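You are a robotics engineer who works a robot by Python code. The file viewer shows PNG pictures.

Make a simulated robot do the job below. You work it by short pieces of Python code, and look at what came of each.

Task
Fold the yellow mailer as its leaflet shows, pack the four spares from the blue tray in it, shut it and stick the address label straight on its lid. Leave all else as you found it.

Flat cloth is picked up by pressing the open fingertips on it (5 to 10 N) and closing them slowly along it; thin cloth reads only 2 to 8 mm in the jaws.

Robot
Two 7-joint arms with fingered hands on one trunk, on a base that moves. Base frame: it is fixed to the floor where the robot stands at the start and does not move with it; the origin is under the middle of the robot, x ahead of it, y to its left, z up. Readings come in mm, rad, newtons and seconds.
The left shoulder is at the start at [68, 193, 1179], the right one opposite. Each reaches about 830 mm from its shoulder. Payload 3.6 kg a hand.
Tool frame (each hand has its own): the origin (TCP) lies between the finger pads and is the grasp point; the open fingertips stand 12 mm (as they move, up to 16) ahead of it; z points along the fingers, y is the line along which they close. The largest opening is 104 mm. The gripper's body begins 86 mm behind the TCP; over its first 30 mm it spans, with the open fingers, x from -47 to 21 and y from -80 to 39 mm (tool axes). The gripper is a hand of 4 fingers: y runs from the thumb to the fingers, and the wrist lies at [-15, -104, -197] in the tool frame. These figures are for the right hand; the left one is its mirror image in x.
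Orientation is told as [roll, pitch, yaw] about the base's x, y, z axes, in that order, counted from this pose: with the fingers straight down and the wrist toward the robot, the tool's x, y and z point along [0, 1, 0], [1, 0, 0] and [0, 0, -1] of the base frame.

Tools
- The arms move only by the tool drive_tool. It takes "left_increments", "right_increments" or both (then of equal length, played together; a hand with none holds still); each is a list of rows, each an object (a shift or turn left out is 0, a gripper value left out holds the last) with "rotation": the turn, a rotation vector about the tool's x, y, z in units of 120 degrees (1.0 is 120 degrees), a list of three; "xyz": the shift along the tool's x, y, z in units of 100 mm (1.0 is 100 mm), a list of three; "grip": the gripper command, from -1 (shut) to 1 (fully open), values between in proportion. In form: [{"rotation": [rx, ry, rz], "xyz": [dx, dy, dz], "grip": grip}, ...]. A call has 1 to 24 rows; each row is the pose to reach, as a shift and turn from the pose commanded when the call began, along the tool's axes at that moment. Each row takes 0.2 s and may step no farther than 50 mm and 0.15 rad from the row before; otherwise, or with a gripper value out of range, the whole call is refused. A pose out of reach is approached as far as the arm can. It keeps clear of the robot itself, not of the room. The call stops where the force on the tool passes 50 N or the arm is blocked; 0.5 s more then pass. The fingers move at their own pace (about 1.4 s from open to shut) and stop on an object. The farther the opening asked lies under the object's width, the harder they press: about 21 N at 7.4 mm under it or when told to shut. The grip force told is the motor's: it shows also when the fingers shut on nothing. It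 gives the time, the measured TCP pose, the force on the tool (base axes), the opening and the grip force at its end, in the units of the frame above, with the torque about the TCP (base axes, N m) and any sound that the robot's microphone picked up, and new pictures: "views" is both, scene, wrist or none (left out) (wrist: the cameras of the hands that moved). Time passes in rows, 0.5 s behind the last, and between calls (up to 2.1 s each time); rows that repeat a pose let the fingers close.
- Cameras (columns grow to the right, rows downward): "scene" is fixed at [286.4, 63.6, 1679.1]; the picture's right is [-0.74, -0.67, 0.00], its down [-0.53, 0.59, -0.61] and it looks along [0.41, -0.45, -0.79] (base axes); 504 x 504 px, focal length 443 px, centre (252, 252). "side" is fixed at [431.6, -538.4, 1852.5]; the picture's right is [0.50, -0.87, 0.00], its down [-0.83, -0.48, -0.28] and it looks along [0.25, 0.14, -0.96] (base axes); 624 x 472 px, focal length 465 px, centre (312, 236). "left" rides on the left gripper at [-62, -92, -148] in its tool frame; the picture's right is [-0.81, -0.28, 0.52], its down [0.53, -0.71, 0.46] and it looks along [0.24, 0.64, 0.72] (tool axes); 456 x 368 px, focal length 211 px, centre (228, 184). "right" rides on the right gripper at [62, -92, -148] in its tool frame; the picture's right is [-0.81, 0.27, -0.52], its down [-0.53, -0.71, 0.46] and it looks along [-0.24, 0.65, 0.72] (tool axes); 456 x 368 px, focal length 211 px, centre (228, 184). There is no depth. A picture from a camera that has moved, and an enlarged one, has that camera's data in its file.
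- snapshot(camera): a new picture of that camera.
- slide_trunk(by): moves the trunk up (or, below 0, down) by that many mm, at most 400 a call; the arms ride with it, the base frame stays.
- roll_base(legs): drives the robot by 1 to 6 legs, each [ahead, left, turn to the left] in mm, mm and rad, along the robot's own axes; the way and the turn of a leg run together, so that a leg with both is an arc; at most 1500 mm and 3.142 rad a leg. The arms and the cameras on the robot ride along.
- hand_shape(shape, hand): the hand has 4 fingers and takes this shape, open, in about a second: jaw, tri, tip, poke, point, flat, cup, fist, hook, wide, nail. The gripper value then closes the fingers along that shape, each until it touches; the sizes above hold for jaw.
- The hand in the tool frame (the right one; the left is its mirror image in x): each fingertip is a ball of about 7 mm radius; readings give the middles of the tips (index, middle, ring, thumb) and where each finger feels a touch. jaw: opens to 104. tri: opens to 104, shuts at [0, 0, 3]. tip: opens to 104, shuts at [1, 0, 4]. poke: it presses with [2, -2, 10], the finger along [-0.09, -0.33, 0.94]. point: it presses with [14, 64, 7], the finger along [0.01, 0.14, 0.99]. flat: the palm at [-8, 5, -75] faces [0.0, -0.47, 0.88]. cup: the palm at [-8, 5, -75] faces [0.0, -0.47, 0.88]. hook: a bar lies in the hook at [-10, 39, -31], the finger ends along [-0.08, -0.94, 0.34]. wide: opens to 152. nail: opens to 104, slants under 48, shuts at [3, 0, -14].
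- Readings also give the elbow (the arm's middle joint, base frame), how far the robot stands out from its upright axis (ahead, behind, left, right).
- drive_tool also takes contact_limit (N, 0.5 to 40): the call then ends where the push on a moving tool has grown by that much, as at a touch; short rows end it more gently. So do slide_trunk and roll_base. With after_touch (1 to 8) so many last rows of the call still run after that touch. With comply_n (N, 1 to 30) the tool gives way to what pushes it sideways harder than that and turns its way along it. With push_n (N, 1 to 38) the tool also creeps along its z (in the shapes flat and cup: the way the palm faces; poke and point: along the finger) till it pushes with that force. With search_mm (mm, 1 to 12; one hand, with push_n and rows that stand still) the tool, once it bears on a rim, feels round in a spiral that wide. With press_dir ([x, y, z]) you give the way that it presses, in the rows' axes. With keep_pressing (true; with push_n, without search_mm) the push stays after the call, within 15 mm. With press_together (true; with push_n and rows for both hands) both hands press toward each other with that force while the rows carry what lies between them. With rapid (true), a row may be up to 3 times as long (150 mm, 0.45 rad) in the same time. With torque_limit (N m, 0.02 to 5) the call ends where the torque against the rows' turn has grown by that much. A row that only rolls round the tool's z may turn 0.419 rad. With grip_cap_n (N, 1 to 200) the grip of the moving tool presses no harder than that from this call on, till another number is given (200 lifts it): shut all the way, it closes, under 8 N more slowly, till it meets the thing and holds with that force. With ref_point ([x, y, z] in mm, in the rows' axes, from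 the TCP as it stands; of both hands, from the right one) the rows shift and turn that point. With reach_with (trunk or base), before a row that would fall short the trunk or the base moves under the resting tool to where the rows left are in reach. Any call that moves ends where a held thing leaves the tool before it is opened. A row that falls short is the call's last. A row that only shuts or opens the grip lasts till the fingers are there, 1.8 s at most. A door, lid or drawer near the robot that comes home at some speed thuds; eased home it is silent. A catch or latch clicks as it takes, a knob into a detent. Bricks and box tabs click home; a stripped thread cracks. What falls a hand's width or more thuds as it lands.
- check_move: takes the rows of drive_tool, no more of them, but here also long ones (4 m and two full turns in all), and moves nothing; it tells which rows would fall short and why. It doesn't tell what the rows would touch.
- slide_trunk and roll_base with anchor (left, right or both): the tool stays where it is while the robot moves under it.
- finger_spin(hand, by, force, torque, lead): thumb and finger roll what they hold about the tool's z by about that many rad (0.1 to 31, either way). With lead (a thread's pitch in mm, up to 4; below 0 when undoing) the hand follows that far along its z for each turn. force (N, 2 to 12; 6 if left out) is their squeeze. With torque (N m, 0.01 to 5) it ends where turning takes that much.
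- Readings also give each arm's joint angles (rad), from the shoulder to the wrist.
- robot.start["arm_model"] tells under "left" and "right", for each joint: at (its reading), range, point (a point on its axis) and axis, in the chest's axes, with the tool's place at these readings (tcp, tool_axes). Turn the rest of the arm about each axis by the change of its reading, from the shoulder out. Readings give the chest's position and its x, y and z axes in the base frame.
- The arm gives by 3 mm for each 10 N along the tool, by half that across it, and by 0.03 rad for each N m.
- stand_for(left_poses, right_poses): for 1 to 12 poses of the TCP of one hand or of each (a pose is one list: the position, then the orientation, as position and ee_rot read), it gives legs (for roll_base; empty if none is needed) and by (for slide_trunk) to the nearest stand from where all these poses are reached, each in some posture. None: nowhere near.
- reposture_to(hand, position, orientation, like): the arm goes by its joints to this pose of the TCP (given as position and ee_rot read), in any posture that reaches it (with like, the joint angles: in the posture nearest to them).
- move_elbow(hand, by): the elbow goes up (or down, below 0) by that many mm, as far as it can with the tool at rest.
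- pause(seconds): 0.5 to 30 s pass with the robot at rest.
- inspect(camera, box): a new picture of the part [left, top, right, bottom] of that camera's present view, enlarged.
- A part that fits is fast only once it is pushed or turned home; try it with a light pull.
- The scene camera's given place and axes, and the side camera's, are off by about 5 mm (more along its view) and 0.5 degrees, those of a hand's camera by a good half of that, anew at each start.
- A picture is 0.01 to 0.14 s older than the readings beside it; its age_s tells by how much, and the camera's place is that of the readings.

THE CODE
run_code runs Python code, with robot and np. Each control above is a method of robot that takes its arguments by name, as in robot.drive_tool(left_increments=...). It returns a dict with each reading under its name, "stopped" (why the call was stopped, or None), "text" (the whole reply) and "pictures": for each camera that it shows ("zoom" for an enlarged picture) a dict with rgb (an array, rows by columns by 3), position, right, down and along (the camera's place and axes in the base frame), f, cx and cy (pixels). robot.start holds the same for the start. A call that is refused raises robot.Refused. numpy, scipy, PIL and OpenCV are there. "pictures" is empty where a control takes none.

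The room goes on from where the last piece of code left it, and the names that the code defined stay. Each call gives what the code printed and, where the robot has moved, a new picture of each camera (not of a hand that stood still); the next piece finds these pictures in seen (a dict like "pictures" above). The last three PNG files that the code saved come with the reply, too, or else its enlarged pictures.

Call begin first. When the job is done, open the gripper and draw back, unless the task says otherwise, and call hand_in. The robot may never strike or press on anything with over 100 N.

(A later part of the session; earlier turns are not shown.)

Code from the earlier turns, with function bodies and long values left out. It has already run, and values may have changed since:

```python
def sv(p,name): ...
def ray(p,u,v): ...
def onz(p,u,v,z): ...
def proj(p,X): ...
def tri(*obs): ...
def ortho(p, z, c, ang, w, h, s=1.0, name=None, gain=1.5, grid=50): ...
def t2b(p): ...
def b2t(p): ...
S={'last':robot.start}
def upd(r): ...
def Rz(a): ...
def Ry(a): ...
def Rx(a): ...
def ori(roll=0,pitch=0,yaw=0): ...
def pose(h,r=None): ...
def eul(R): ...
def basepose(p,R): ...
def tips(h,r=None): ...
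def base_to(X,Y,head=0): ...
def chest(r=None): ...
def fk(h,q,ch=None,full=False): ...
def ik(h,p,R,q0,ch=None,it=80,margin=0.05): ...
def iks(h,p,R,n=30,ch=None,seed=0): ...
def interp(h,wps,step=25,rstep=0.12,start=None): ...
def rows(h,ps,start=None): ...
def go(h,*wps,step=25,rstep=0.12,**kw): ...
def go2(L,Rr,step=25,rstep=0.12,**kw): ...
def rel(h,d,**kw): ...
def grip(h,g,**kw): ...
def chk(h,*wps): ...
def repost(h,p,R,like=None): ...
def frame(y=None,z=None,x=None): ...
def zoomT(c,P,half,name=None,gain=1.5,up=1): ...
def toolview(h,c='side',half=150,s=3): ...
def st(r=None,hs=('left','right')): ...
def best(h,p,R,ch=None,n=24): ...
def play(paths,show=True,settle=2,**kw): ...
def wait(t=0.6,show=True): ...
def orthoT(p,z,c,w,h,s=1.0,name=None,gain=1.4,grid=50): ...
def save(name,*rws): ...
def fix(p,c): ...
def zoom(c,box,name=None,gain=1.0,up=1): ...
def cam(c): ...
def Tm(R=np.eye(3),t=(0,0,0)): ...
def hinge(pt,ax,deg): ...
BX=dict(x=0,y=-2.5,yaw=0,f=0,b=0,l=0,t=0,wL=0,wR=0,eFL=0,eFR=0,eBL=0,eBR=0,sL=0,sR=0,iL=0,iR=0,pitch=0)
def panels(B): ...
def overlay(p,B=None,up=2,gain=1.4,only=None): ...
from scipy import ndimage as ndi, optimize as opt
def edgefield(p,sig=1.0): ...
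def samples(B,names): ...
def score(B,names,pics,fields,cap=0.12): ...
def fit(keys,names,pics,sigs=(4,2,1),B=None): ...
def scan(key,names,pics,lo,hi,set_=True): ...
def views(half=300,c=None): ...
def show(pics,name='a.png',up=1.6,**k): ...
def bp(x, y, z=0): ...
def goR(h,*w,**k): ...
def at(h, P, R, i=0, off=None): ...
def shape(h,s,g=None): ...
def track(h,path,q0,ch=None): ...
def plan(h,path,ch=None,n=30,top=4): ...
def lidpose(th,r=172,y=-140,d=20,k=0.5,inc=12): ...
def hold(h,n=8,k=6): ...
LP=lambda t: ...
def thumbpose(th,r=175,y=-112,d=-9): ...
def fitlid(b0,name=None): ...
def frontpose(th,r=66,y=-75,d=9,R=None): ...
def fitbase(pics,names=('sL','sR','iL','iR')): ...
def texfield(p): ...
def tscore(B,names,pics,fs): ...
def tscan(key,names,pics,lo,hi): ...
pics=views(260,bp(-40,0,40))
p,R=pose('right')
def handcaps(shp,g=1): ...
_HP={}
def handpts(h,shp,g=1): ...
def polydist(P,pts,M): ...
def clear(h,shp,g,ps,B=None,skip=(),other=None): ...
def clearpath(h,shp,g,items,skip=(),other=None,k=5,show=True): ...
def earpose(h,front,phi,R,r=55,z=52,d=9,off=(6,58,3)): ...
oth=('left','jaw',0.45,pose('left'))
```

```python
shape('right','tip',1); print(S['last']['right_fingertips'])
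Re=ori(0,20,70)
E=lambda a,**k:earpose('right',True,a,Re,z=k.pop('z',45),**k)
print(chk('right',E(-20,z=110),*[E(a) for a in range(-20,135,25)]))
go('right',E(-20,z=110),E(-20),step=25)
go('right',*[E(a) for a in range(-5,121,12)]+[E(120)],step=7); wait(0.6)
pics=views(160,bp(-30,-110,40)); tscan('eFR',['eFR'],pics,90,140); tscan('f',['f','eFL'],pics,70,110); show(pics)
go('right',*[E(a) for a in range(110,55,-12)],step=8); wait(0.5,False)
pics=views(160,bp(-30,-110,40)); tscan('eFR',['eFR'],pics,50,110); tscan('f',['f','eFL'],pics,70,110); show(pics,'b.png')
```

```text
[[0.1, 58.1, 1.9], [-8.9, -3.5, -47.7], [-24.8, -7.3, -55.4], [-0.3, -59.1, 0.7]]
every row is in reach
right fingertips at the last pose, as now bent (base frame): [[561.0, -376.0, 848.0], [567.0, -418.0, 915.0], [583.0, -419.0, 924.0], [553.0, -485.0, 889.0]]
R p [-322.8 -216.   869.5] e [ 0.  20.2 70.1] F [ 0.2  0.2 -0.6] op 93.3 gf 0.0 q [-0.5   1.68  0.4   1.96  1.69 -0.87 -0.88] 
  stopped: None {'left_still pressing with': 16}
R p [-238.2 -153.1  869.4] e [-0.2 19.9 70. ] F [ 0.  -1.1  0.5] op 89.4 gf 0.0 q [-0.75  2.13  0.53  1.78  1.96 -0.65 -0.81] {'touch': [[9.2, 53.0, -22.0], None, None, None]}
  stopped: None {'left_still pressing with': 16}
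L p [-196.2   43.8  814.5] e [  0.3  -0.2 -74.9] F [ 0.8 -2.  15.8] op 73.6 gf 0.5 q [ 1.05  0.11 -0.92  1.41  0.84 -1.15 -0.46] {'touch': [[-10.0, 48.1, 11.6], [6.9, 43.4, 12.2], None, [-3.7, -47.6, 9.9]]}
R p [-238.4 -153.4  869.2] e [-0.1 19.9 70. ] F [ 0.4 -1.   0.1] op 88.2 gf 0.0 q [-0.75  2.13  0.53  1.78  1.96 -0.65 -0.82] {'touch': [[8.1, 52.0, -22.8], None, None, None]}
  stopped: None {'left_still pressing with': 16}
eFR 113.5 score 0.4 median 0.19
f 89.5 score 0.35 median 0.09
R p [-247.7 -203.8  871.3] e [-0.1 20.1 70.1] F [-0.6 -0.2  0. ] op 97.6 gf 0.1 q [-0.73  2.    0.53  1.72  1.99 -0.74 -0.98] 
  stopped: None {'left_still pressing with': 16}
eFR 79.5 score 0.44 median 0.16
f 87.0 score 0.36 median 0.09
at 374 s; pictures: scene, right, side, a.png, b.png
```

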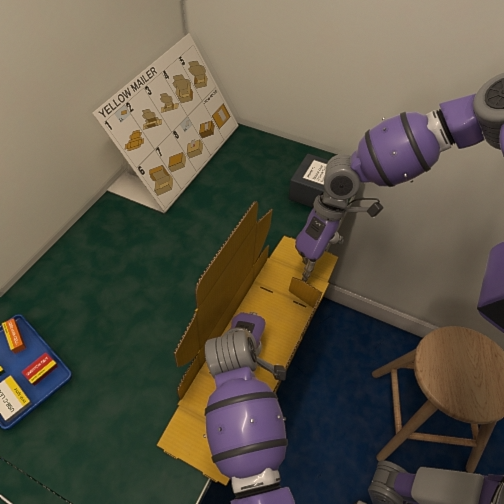

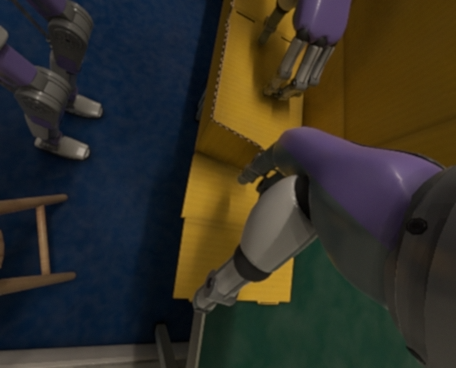

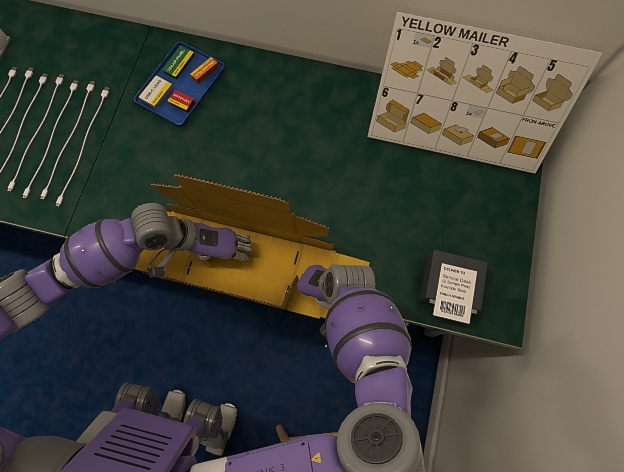

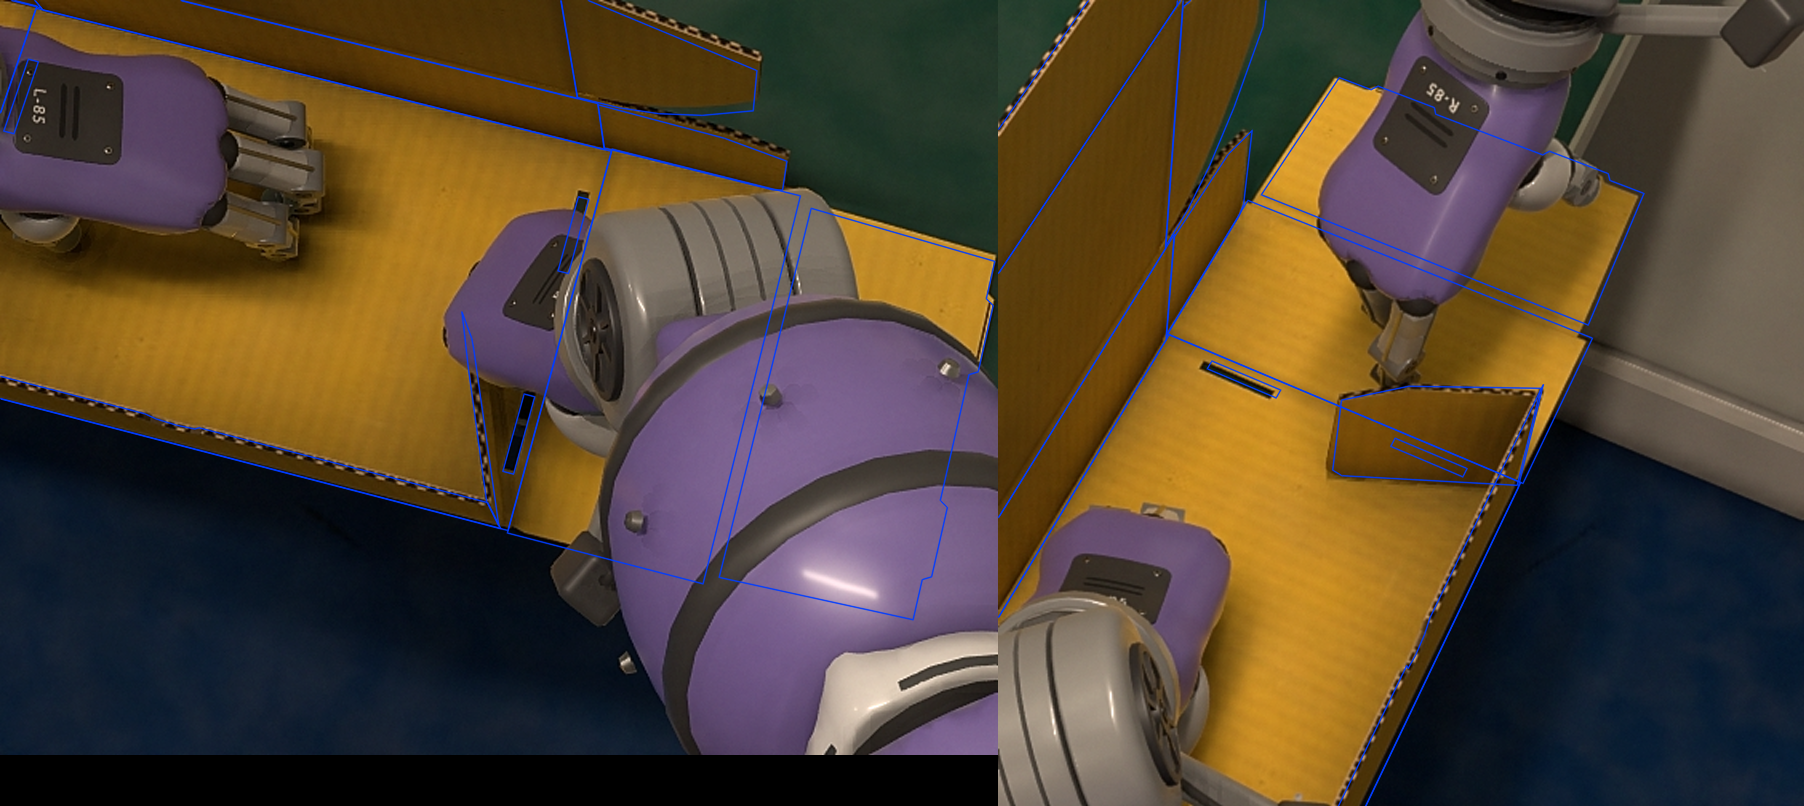

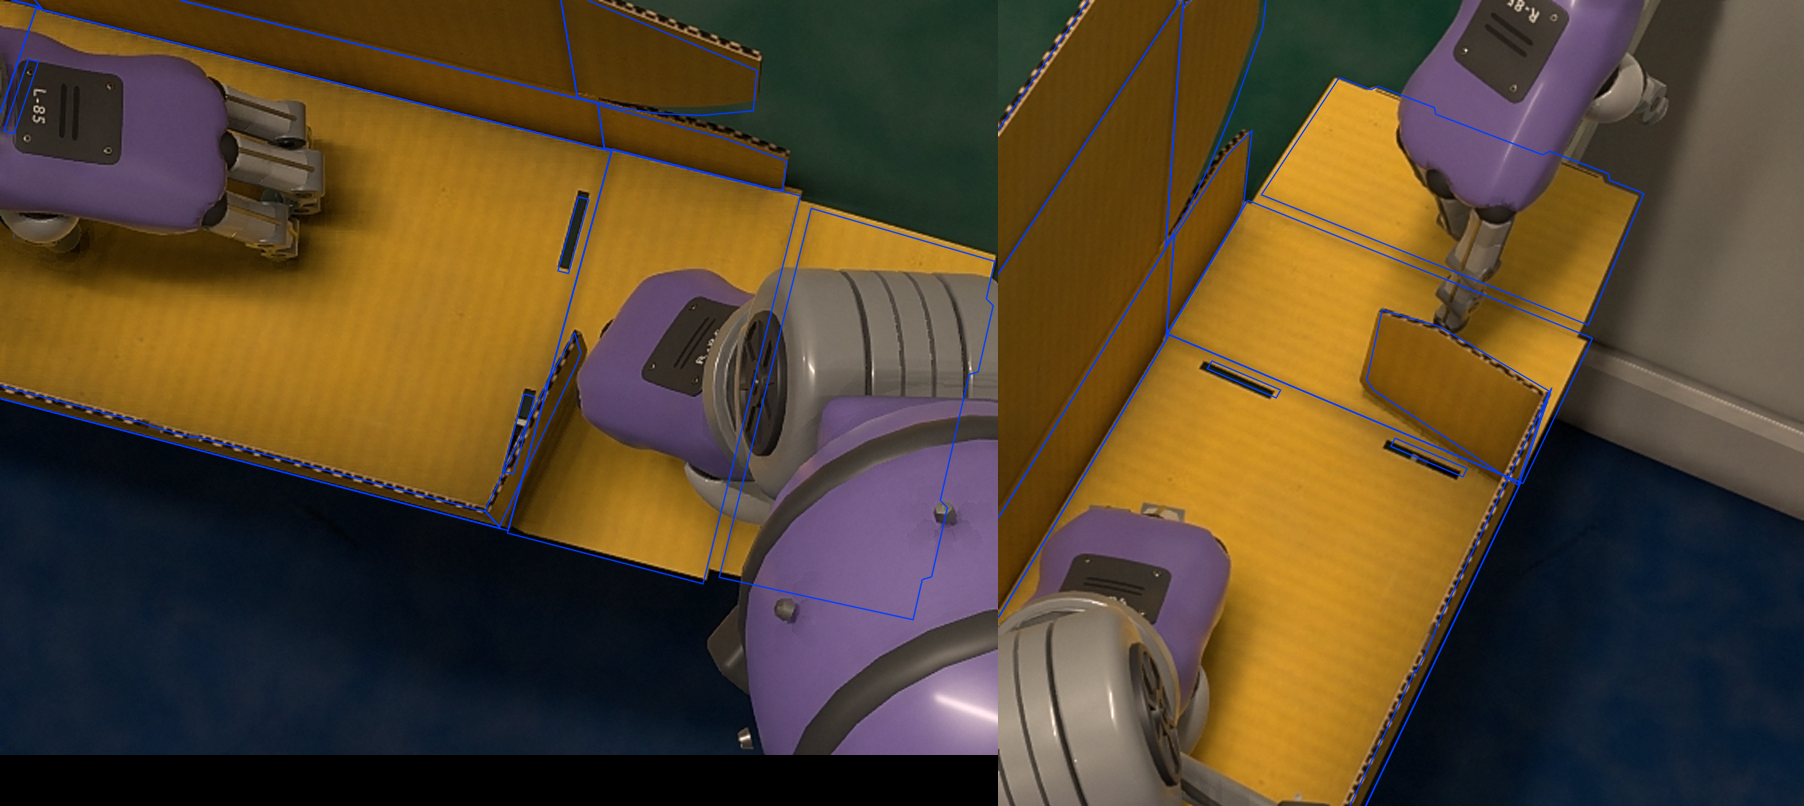

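```python
def samples(B,names):
    P=panels(B); A=[];D=[]
    for n in names:
        pts=P[n][0]
        if n.startswith('slot'): pts=np.vstack([pts,pts[:1]])
        for a,b in zip(pts[:-1],pts[1:]):
            k=max(1,int(round(np.linalg.norm(b-a)/(1.5 if n.startswith('slot') else 4))))
            A.append(a+(b-a)*((np.arange(k)+.5)/k)[:,None]); D.append(np.tile((b-a)/np.linalg.norm(b-a),(k,1)))
    return np.vstack(A),np.vstack(D)
SL=['slotaL','slotbL','slotaR','slotbR']
def fitbase(pics=None,names=('sL','sR','iL','iR')):
    pics=pics or views(260,bp(-20,0,30))
    fit(['x','y','yaw'],list(names)+SL,pics,sigs=(2,1)); return pics
fitbase()
go('right',*[E(a) for a in (70,85,100,112,124,134)],step=7); wait(0.5,False)
pics=views(160,bp(-30,-110,40)); tscan('eFR',['eFR'],pics,90,145)
go('right',*[E(a) for a in range(122,65,-12)],step=8); wait(0.5,False)
go('right',E(70,z=110))
pics=views(160,bp(-30,-110,40)); tscan('f',['f','eFL'],pics,70,110); tscan('eFR',['eFR'],pics,50,110); show(pics,'b.png')
oth=('left','jaw',0.45,pose('left'))
for e,z,r in [((0,0,45),50,58),((0,-5,50),52,58),((10,0,50),50,58),((0,0,60),50,58),((10,5,55),50,58)]:
    print(e,end='')
    clearpath('right','tip',1,[(earpose('right',False,a,ori(*e),z=z,r=r,off=(0,58,2)),{'eBR':max(a,0)}) for a in range(-15,140,12)],skip=[('eBR','I2'),('eBR','I1')],other=oth)
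```

```text
{'x': -197.4, 'y': 3.3, 'yaw': -0.2} 0.396
R p [-243.5 -137.3  870.8] e [-0.2 20.1 70. ] F [ 0.1 -0.4  0.5] op 97.9 gf 0.0 q [-0.74  2.15  0.52  1.83  1.92 -0.62 -0.74] {'touch': [[9.4, 55.4, -21.9], None, None, None]}
  stopped: None {'left_still pressing with': 16}
eFR 132.0 score 0.44 median 0.16
R p [-242.6 -190.2  870. ] e [-0.1 20.  70. ] F [-0.5 -0.2  0.3] op 98.0 gf 0.0 q [-0.75  2.04  0.55  1.72  1.99 -0.72 -0.95] 
  stopped: None {'left_still pressing with': 16}
R p [-240.8 -198.1  933.6] e [ 0. 20. 70.] F [-0.1 -0.2  0.1] op 98.0 gf 0.1 q [-0.55  1.96  0.55  1.77  1.99 -0.91 -0.92] 
  stopped: None {'left_still pressing with': 16}
f 83.5 score 0.4 median 0.07
eFR 90.0 score 0.44 median 0.14
(0, 0, 45)   wR:1(palm0@0) eBR:2(I0@1) eFR:13(I1@10) l:38(G0@12) base:41(I2@9)
(0, -5, 50)   eBR:4(I0@1) wR:9(palm0@0) eFR:12(I1@10) sR:33(T2@11) iR:33(T2@0)
(10, 0, 50)   eBR:6(I0@1) wR:16(palm0@12) eFR:16(I1@10) l:31(G0@12) b:39(G0@12)
(0, 0, 60)   eBR:3(I0@1) wR:10(palm0@0) eFR:13(I1@10) l:28(G0@12) b:37(G0@12)
(10, 5, 55)   eBR:6(I0@2) wR:7(palm0@12) eFR:17(I1@9) l:21(G0@12) b:33(G0@12)
at 385 s; pictures: scene, right, side, b.png
```

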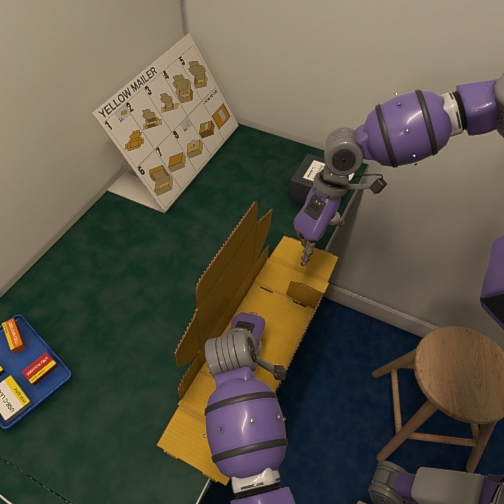

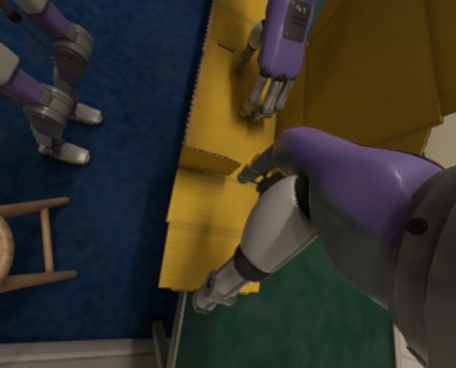

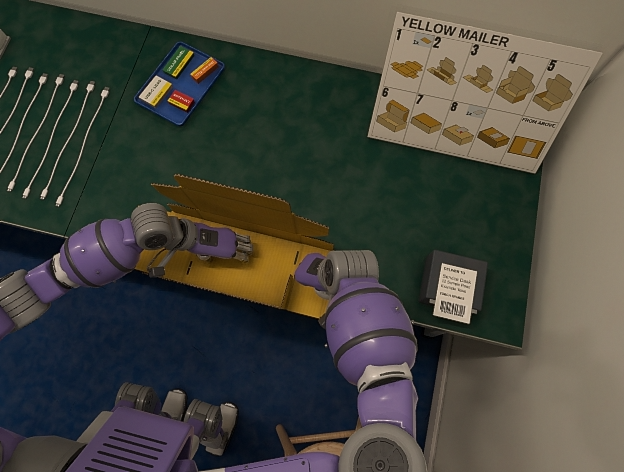

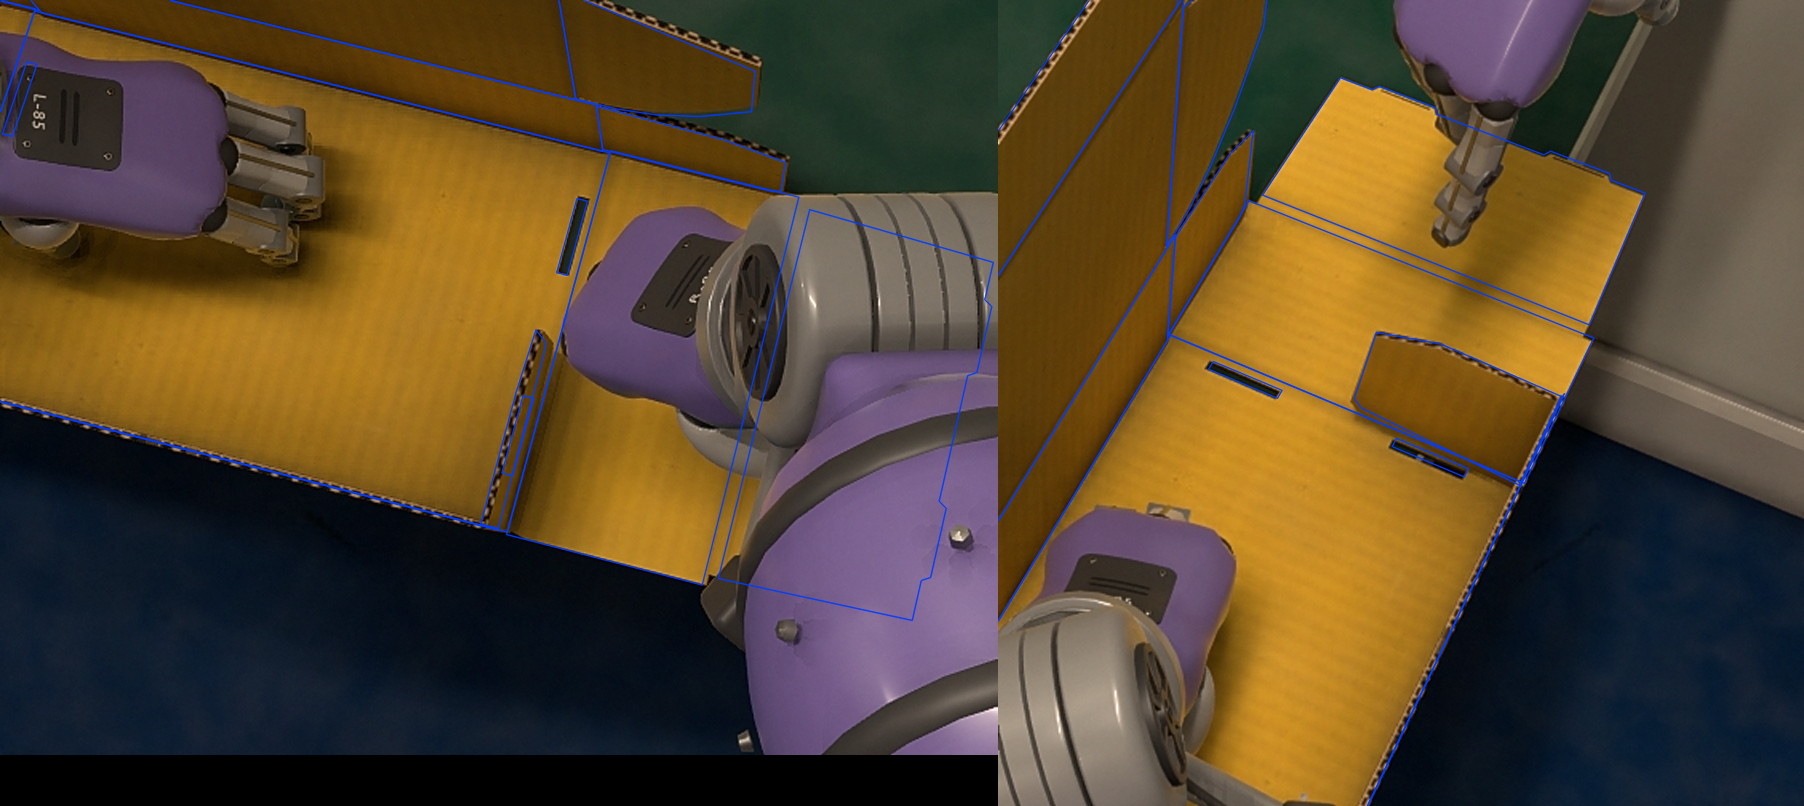

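```python
Rb=ori(10,0,50); OFF=(0,58,2)
E=lambda a,**k:earpose('right',False,a,Rb,z=k.pop('z',50),r=k.pop('r',58),off=OFF,**k)
app=[at('right',bp(20,-225,90),Rb,off=OFF),at('right',bp(60,-225,50),Rb,off=OFF),at('right',bp(100,-222,50),Rb,off=OFF),E(-12)]
clearpath('right','tip',1,[((p,R),{}) for p,R,g in interp('right',app,step=10)],other=oth)
print(chk('right',*app,*[E(a) for a in range(0,140,25)]))
go('right',*app,step=20)
go('right',*[E(a) for a in range(0,121,12)]+[E(128)],step=7); wait(0.5)
pics=views(170,bp(30,-110,60)); tscan('eBR',['eBR'],pics,90,145); show(pics)
go('right',*[E(a) for a in range(116,60,-12)],step=8); wait(0.5,False)
pics=views(170,bp(30,-110,60)); tscan('b',['wR','eBL','t'],pics,80,100); tscan('eBR',['eBR'],pics,50,110); show(pics,'b.png')
```

```text
eBR:6(I1@24) wR:17(palm0@24) eFR:39(I2@0) iR:41(T2@22) sR:44(I2@21)
right hand would fall short: row 2, 3, 4, 5 (row 2: joint 1, 5 at its end (1 is at the shoulder); short by 9.0 mm and 0.0 rad; another posture of the arm reaches the last pose; with reach_with the robot looks for a place from which the rows are in reach)
right fingertips at the last pose, as now bent (base frame): [[617.0, -361.0, 854.0], [608.0, -426.0, 900.0], [622.0, -436.0, 905.0], [569.0, -469.0, 855.0]]
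R p [-179.9 -269.   859.5] e [10.  -0.1 49.7] F [0.6 0.3 0.4] op 98.0 gf 0.0 q [-1.17  2.05  0.84  1.01  2.84 -0.96 -1.51] 
  stopped: None {'left_still pressing with': 16, 'right hand out of reach, approached as far as the arm can': 'row 8 (row 8: joint 1, 5 at its end (1 is at the shoulder); short by 7.0 mm and 0.0 rad)'}
R p [-206.5 -128.9  855.4] e [ 9.9  0.  50.3] F [ 0.1 -0.  -0.2] op 90.5 gf 0.0 q [-0.95  2.05  0.64  1.6   2.65 -0.49 -1.2 ] 
  stopped: None {'left_still pressing with': 16}
L p [-196.2   43.9  814.4] e [  0.3  -0.2 -74.9] F [ 0.6 -2.1 15.6] op 74.0 gf 0.8 q [ 1.05  0.11 -0.92  1.41  0.84 -1.15 -0.46] {'touch': [[-9.7, 48.1, 10.8], [6.4, 45.1, 12.4], None, [-4.5, -48.7, 11.3]]}
R p [-206.6 -129.   855.4] e [ 9.9  0.  50.3] F [ 0.2 -0.2 -0.1] op 90.5 gf 0.0 q [-0.95  2.05  0.64  1.6   2.65 -0.49 -1.2 ] 
  stopped: None {'left_still pressing with': 16}
eBR 121.5 score 0.15 median 0.11
R p [-205.8 -195.   856.7] e [ 9.9 -0.2 49.9] F [ 0.2 -0.4  0.6] op 90.5 gf 0.0 q [-1.01  1.97  0.72  1.43  2.69 -0.67 -1.33] 
  stopped: None {'left_still pressing with': 16}
b 83.0 score 0.17 median 0.06
eBR 50.0 score 0.19 median 0.09
at 398 s; pictures: scene, right, side, a.png, b.png
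```

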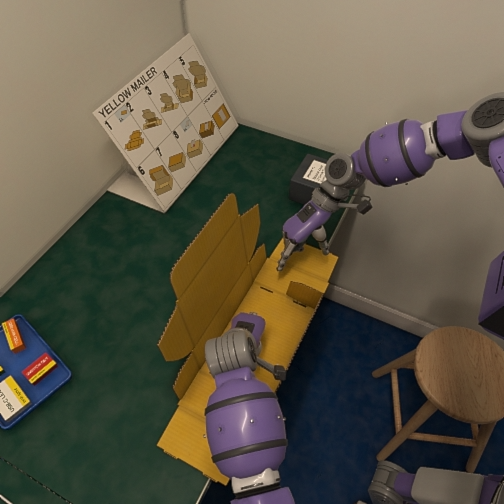

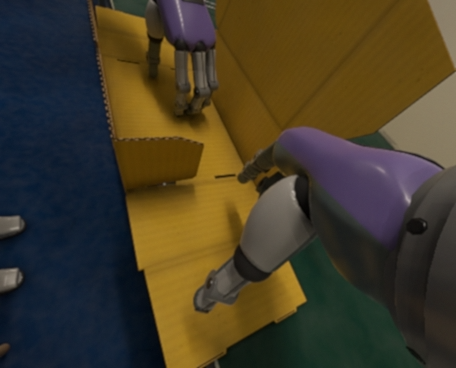

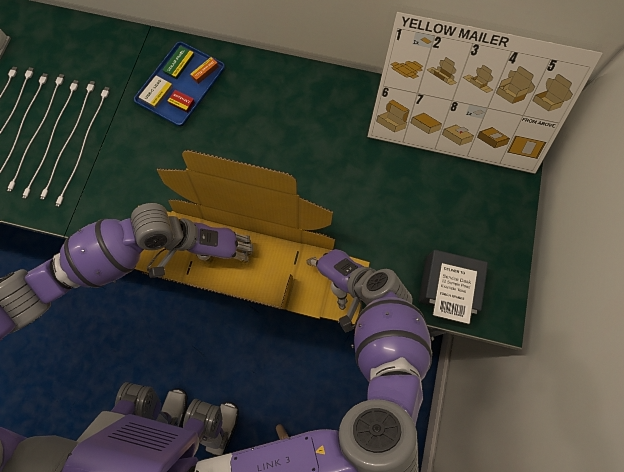

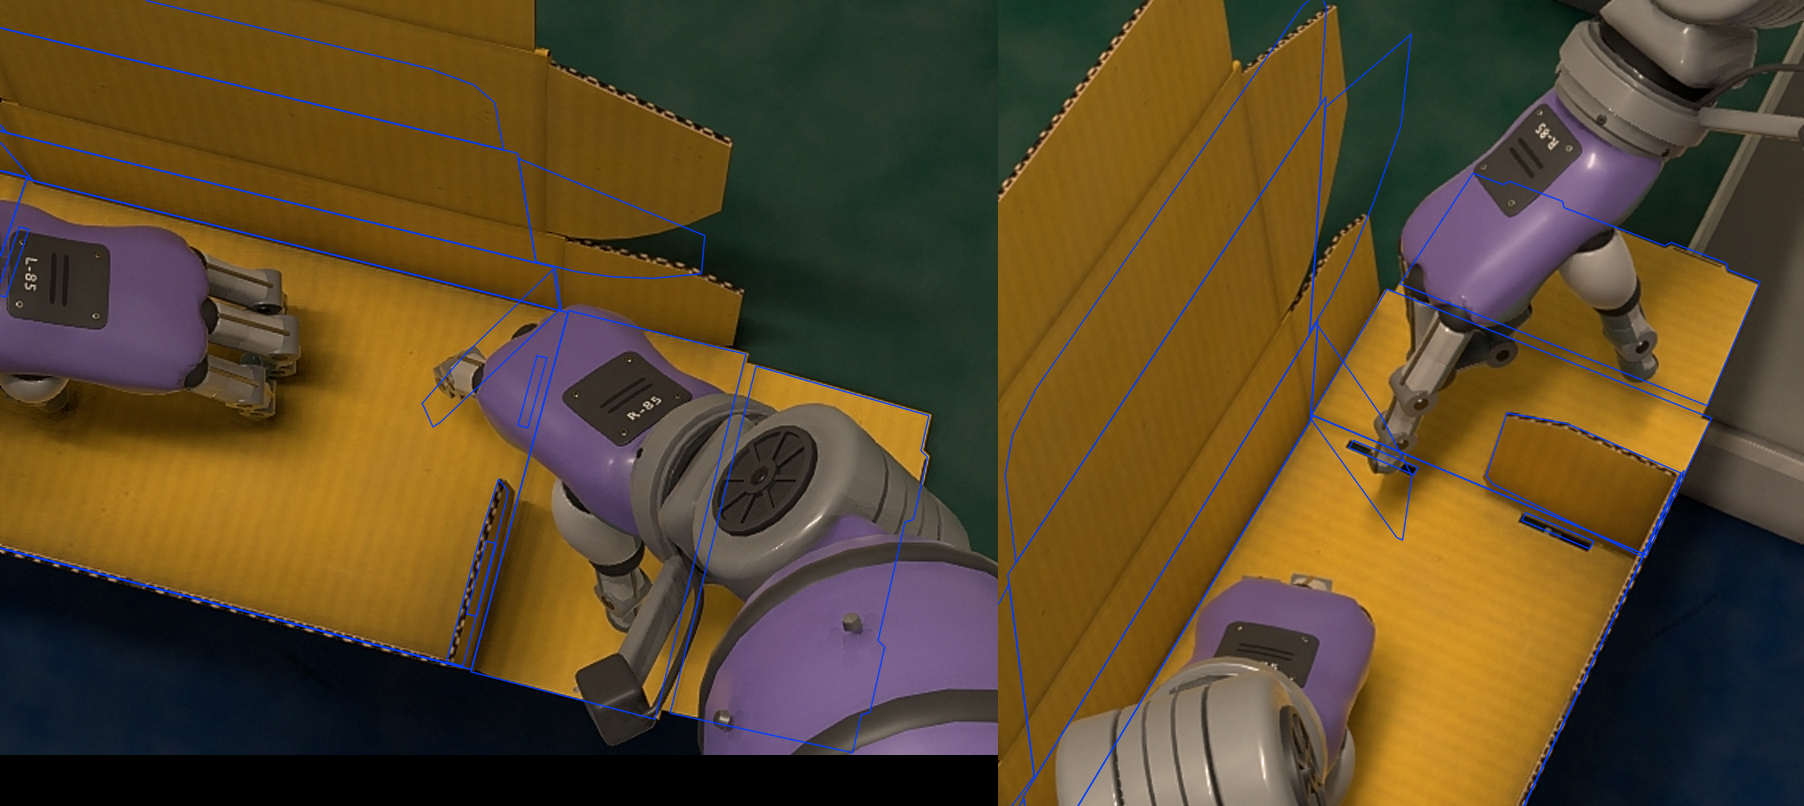

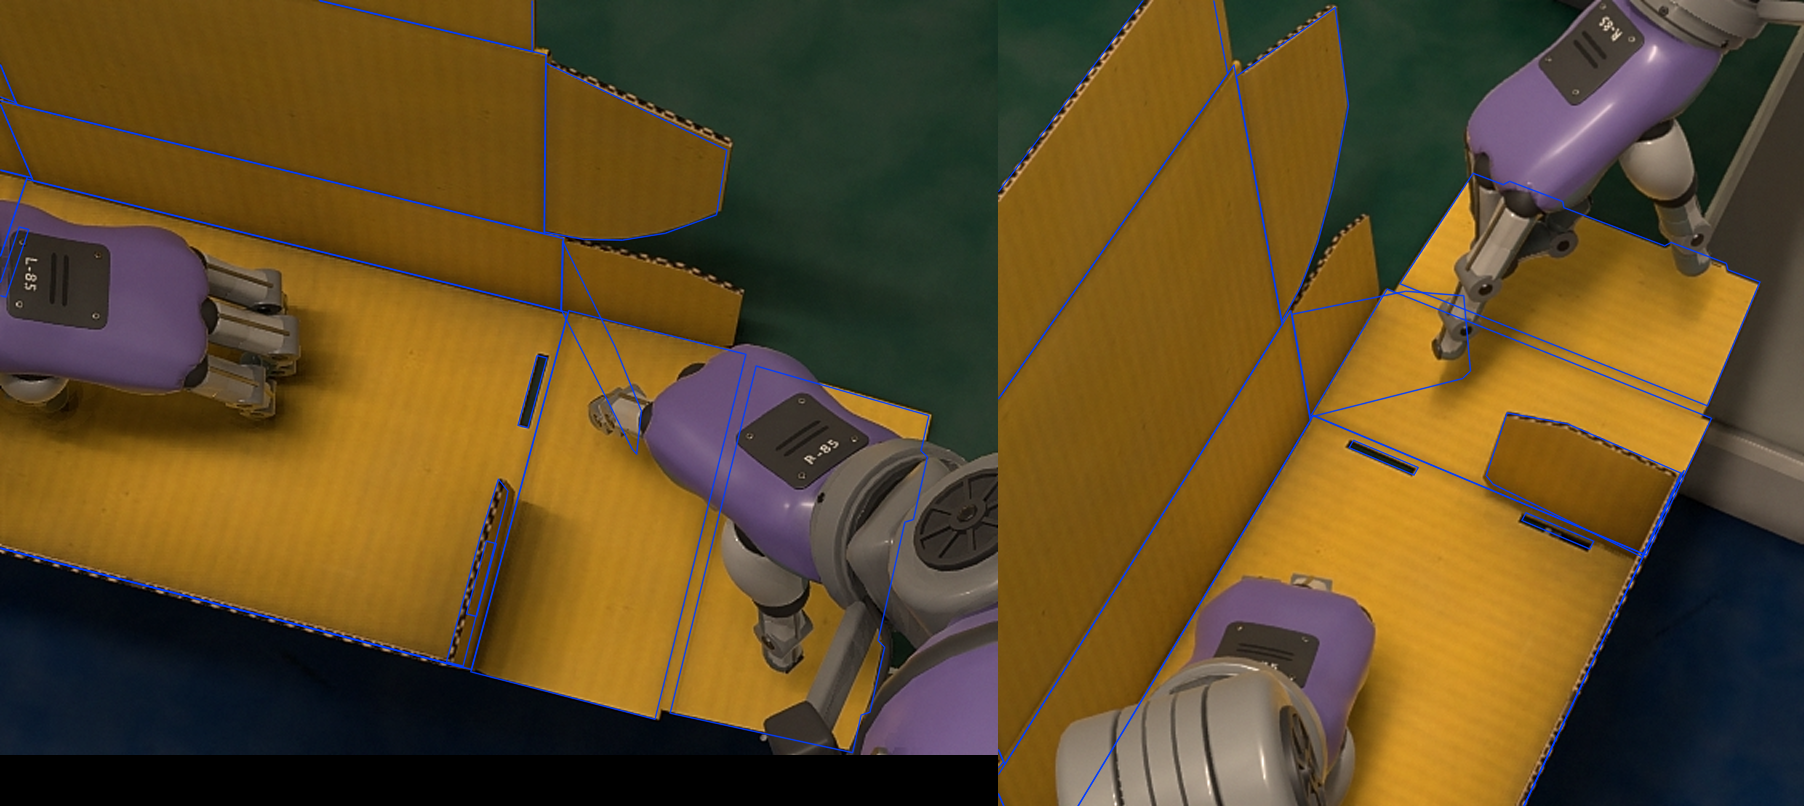

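```python
class Short(Exception): pass
def G(h,*w,**k):
    r=goR(h,*w,**k)
    if any('out of reach' in x for x in r) or (r['stopped'] and 'contact_limit' not in k): raise Short(str(r['stopped']))
    return r
def need(h,*wps):
    t=chk(h,*wps)
    if not t.startswith('every row'): raise Short(t)
BX['eBR']=0
G('right',at('right',bp(-20,-215,130),Rb,off=OFF))
res=plan('right',[at('right',bp(-20,-215,130),Rb,off=OFF)]+app[1:]+[E(a) for a in range(0,140,33)])
```

```text
R p [-254.  -254.4  930.9] e [10.2  0.  49.8] F [-0.5 -0.1  0.5] op 90.5 gf 0.1 q [-0.62  1.67  0.63  1.53  2.37 -0.96 -1.14] 
  stopped: None {'left_still pressing with': 16}
   0.58 9 [ 0.52  1.39 -0.23  1.53  2.03 -1.19 -0.97] [ 0.76  0.99 -0.44  1.59  1.57 -1.14 -0.68] [-570. -341. 1164.]
   0.54 9 [ 0.46  1.15  0.09  1.53 -1.38  1.43  2.25] [ 0.71  0.93 -0.33  1.59 -1.64  1.22  2.46] [-570. -322. 1102.]
   0.31 9 [ 0.55  0.91  0.29  1.53 -1.64  1.69  2.27] [ 0.65  0.72 -0.06  1.59 -1.84  1.44  2.42] [-551. -287. 1045.]
   0.13 9 [1.97 0.1  1.88 1.53 1.83 1.87 0.7 ] [ 1.9  -0.2   2.06  1.59  2.03  1.63  0.82] [-299.  -92. 1213.]
at 402 s; pictures: scene, right, side
```

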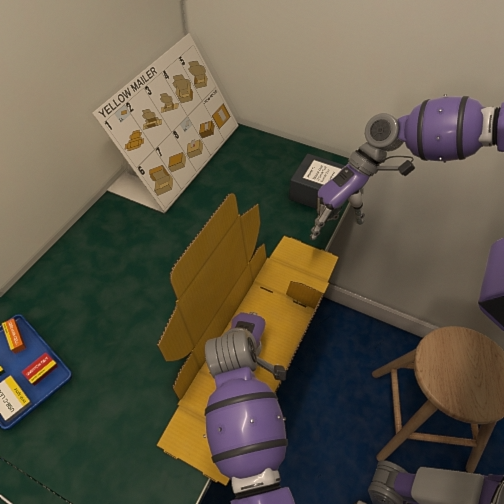

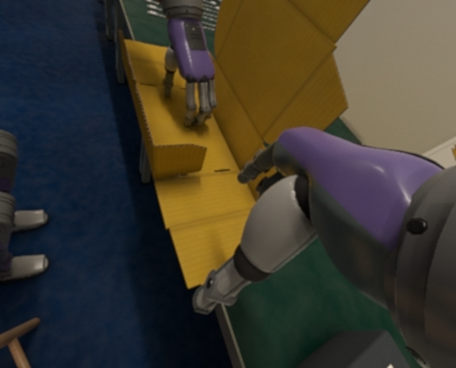

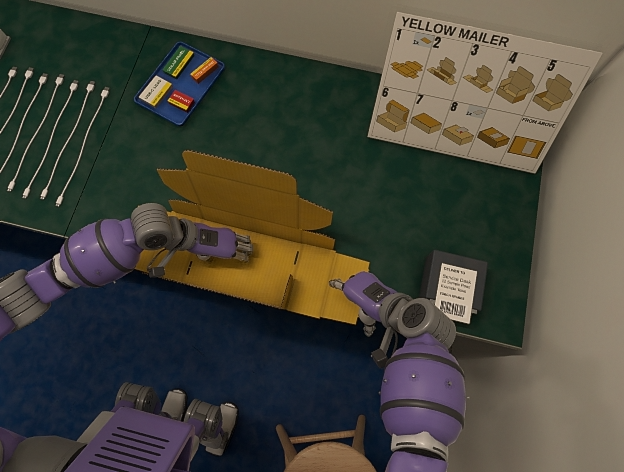

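```python
print(b2t(S['last']['right_elbow']))
r=upd(robot.move_elbow(hand='right',by=-150)); st(); print(b2t(S['last']['right_elbow']))
grip('right',1)
app=[at('right',bp(20,-225,90),Rb,off=OFF),at('right',bp(60,-225,50),Rb,off=OFF),at('right',bp(106,-222,50),Rb,off=OFF),E(-18)]
clearpath('right','tip',1,[((p,R),{}) for p,R,g in interp('right',app,step=10)],other=oth)
need('right',*app,*[E(a) for a in range(0,140,25)])
G('right',*app,step=20)
G('right',*[E(a) for a in range(-6,121,12)]+[E(128)],step=7); wait(0.5)
BX['b']=89
pics=views(170,bp(30,-110,60)); tscan('b',['wR','eBL','t'],pics,80,100);tscan('eBR',['eBR'],pics,90,145); show(pics)
G('right',*[E(a) for a in range(116,60,-12)],step=8); wait(0.5,False)
pics=views(170,bp(30,-110,60)); tscan('b',['wR','eBL','t'],pics,80,100); tscan('eBR',['eBR'],pics,50,110); show(pics,'b.png')
```

```text
[-549.19 -344.44 1229.6 ]
L p [-196.1   44.1  814.3] e [  0.3  -0.2 -75.1] F [-0.2 -0.3  9.7] op 76.2 gf 0.1 q [ 1.05  0.11 -0.92  1.41  0.84 -1.15 -0.46] {'touch': [None, [8.4, 45.6, 10.4], None, [-4.7, -51.1, 10.9]]}
R p [-253.3 -253.9  933.1] e [10.1 -0.2 49.8] F [0.2 0.  0.9] op 90.5 gf 0.0 q [-0.75  1.66  0.79  1.53  2.34 -0.98 -1.12] 
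  stopped: None {'left_still pressing with': 16, 'right hand out of reach, approached as far as the arm can': 'row 1'}
[-552.93 -343.7  1223.6 ]
R p [-254.4 -253.8  931. ] e [10.4  0.  49.8] F [ 0.1  0.1 -0.2] op 90.5 gf 0.1 q [-0.76  1.66  0.78  1.53  2.34 -0.98 -1.13] 
  stopped: stopped in row 1 (left hand): the held thing left the tool; the commanded pose is now the measured one {'left_still pressing with': 16}
   eBR:0(I1@21) wR:11(I0@21) iR:41(T2@19) b:42(I2@21) sR:44(I2@14)
Traceback (most recent call last):
  File "code56", line 6, in <module>
    need('right',*app,*[E(a) for a in range(0,140,25)])
    ~~~~^^^^^^^^^^^^^^^^^^^^^^^^^^^^^^^^^^^^^^^^^^^^^^^
  File "code55", line 8, in need
    if not t.startswith('every row'): raise Short(t)
                                      ^^^^^^^^^^^^^^
Short: right hand would fall short: row 2, 3, 4, 5 (row 2: joint 1, 5 at its end (1 is at the shoulder); short by 6.0 mm and 0.0 rad; another posture of the arm reaches the last pose; with reach_with the robot looks for a place from which the rows are in reach)
right fingertips at the last pose, as now bent (base frame): [[616.0, -361.0, 852.0], [607.0, -426.0, 899.0], [621.0, -435.0, 904.0], [569.0, -469.0, 853.0]]
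at 406 s; pictures: scene, side
```

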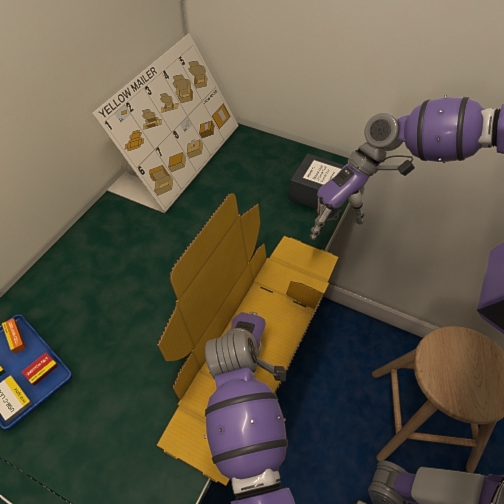

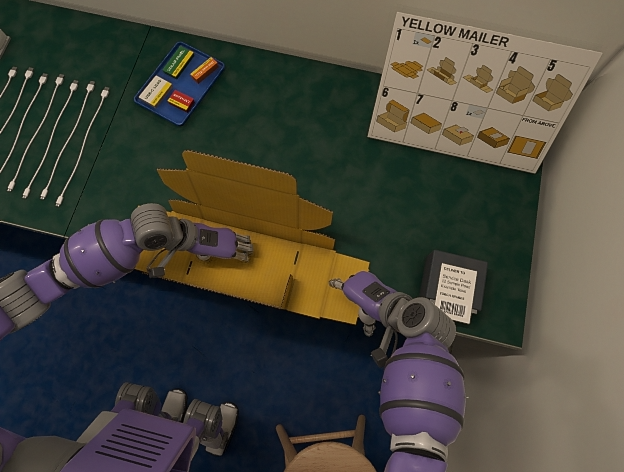

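```python
def jpath(h,p,R,like,shp='jaw',g=1,other=None):
    q0=np.array(S['last'][h+'_joint angles']); q1,ok=ik(h,np.array(p,float),R,like)
    ps=[fk(h,q0+(q1-q0)*t) for t in np.linspace(0,1,15)]
    P=np.array([a[0] for a in ps]); print('q1',q1,ok,'range',P.min(0).round(),P.max(0).round())
    clearpath(h,shp,g,[(a,{}) for a in ps],other=other); return q1
p,R=at('right',bp(-30,-240,160),Rb,off=OFF)
q1=jpath('right',p,R,[0.6,1.15,-0.2,1.5,1.8,-1.3,-0.9],'tip',1,oth)
repost('right',p,R,q1)
app=[at('right',bp(20,-228,90),Rb,off=OFF),at('right',bp(60,-228,50),Rb,off=OFF),at('right',bp(108,-225,50),Rb,off=OFF),at('right',bp(106,-180,50),Rb,off=OFF)]
clearpath('right','tip',1,[((p,R),{}) for p,R,g in interp('right',app,step=10)],other=oth)
print(chk('right',*app,*[E(a) for a in range(0,140,25)]))
```

```text
q1 [ 0.35  1.37  0.05  1.5   2.   -1.33 -0.98] True range [-274. -294.  932.] [-254. -254.  964.]
   eFR:93(I2@0) f:111(I2@0) wR:112(I2@0) iR:119(I2@0) sR:119(I2@0)
R p [-264.8 -281.2  964.9] e [10.   0.1 49.9] F [ 0.2  0.  -0.5] op 90.5 gf 0.1 q [ 0.36  1.39  0.03  1.5   2.02 -1.31 -0.98] 
  stopped: None {'left_still pressing with': 16}
   eBR:1(I1@24) wR:18(I0@24) iR:41(T2@22) table:44(T2@14) sR:45(I2@17)
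every row is in reach
right fingertips at the last pose, as now bent (base frame): [[616.0, -361.0, 853.0], [606.0, -426.0, 899.0], [621.0, -436.0, 904.0], [568.0, -469.0, 853.0]]
at 411 s; pictures: scene, right, side
```

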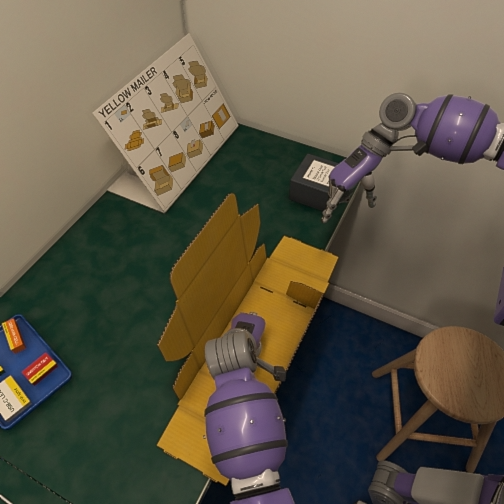

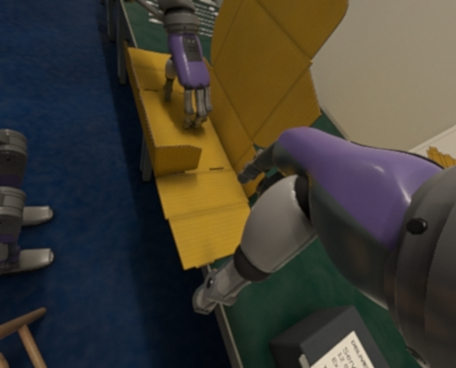

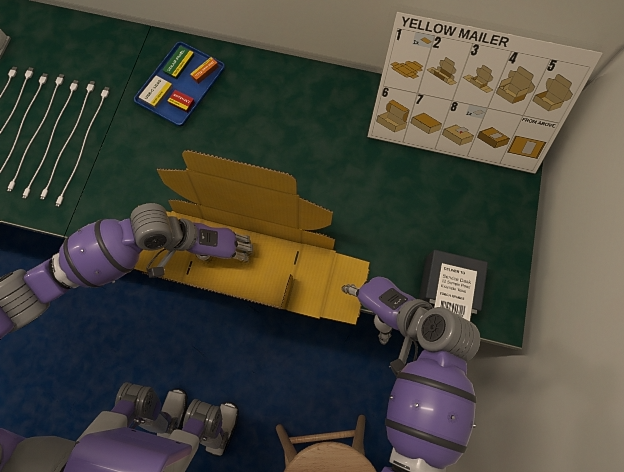

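```python
grip('right',1); print(S['last']['right_fingertips'])
app=[at('right',bp(20,-228,90),Rb,off=OFF),at('right',bp(60,-228,50),Rb,off=OFF),at('right',bp(112,-225,50),Rb,off=OFF),at('right',bp(112,-180,50),Rb,off=OFF)]
G('right',*app,step=20)
G('right',*[E(a) for a in range(-6,121,12)]+[E(128)],step=7); wait(0.5)
BX['b']=89
pics=views(170,bp(30,-110,60)); tscan('b',['wR','eBL','t'],pics,70,100);tscan('eBR',['eBR'],pics,90,145); show(pics)
G('right',*[E(a) for a in range(116,60,-12)],step=8); wait(0.5,False)
pics=views(170,bp(30,-110,60)); tscan('b',['wR','eBL','t'],pics,70,100); tscan('eBR',['eBR'],pics,50,110); show(pics,'b.png')
```

```text
R p [-264.9 -281.3  964.9] e [ 9.9  0.1 49.9] F [0.  0.  0.2] op 90.5 gf 0.0 q [ 0.35  1.39  0.03  1.5   2.02 -1.31 -0.98] 
  stopped: None {'left_still pressing with': 16}
[[1.0, 58.7, 2.2], [-8.9, -3.5, -47.7], [-24.8, -7.3, -55.4], [0.1, -58.5, 1.7]]
R p [-126.1 -221.8  855.4] e [ 9.9  0.2 49.9] F [-0.   0.2  0.2] op 90.5 gf 0.0 q [ 1.15  0.79 -0.45  0.86  1.52 -1.4  -1.11] 
  stopped: None {'left_still pressing with': 16}
R p [-203.1 -133.9  853.2] e [10.3 -0.4 50.1] F [-0.5 -0.9  0.4] op 89.5 gf 0.1 q [ 0.74  0.96 -0.39  1.57  1.56 -1.18 -0.71] {'touch': [[4.8, 57.9, 1.6], None, None, None]}
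  stopped: None {'left_still pressing with': 16}
L p [-195.7   43.1  813.7] e [  0.4  -0.8 -74.8] F [-1.1 -2.4 15. ] op 76.7 gf 0.1 q [ 1.04  0.11 -0.92  1.42  0.85 -1.14 -0.46] {'touch': [None, [7.7, 48.4, 12.1], None, [-2.7, -51.7, 11.9]]}
R p [-203.1 -134.2  853. ] e [10.3 -0.4 50.1] F [-0.3 -1.1  0.5] op 90.2 gf 0.0 q [ 0.73  0.96 -0.39  1.57  1.56 -1.18 -0.71] {'touch': [[4.2, 58.7, 1.4], None, None, None]}
  stopped: None {'left_still pressing with': 16}
b 89.0 score 0.11 median 0.05
eBR 118.0 score 0.28 median 0.19
R p [-205.6 -190.3  854.8] e [ 9.9 -0.2 50.2] F [-0.1  0.2  0. ] op 96.6 gf 0.1 q [ 0.73  1.01 -0.33  1.43  1.64 -1.23 -0.87] 
  stopped: None {'left_still pressing with': 16}
b 88.5 score 0.11 median 0.04
eBR 86.0 score 0.3 median 0.2
at 428 s; pictures: scene, right, side, a.png, b.png
```

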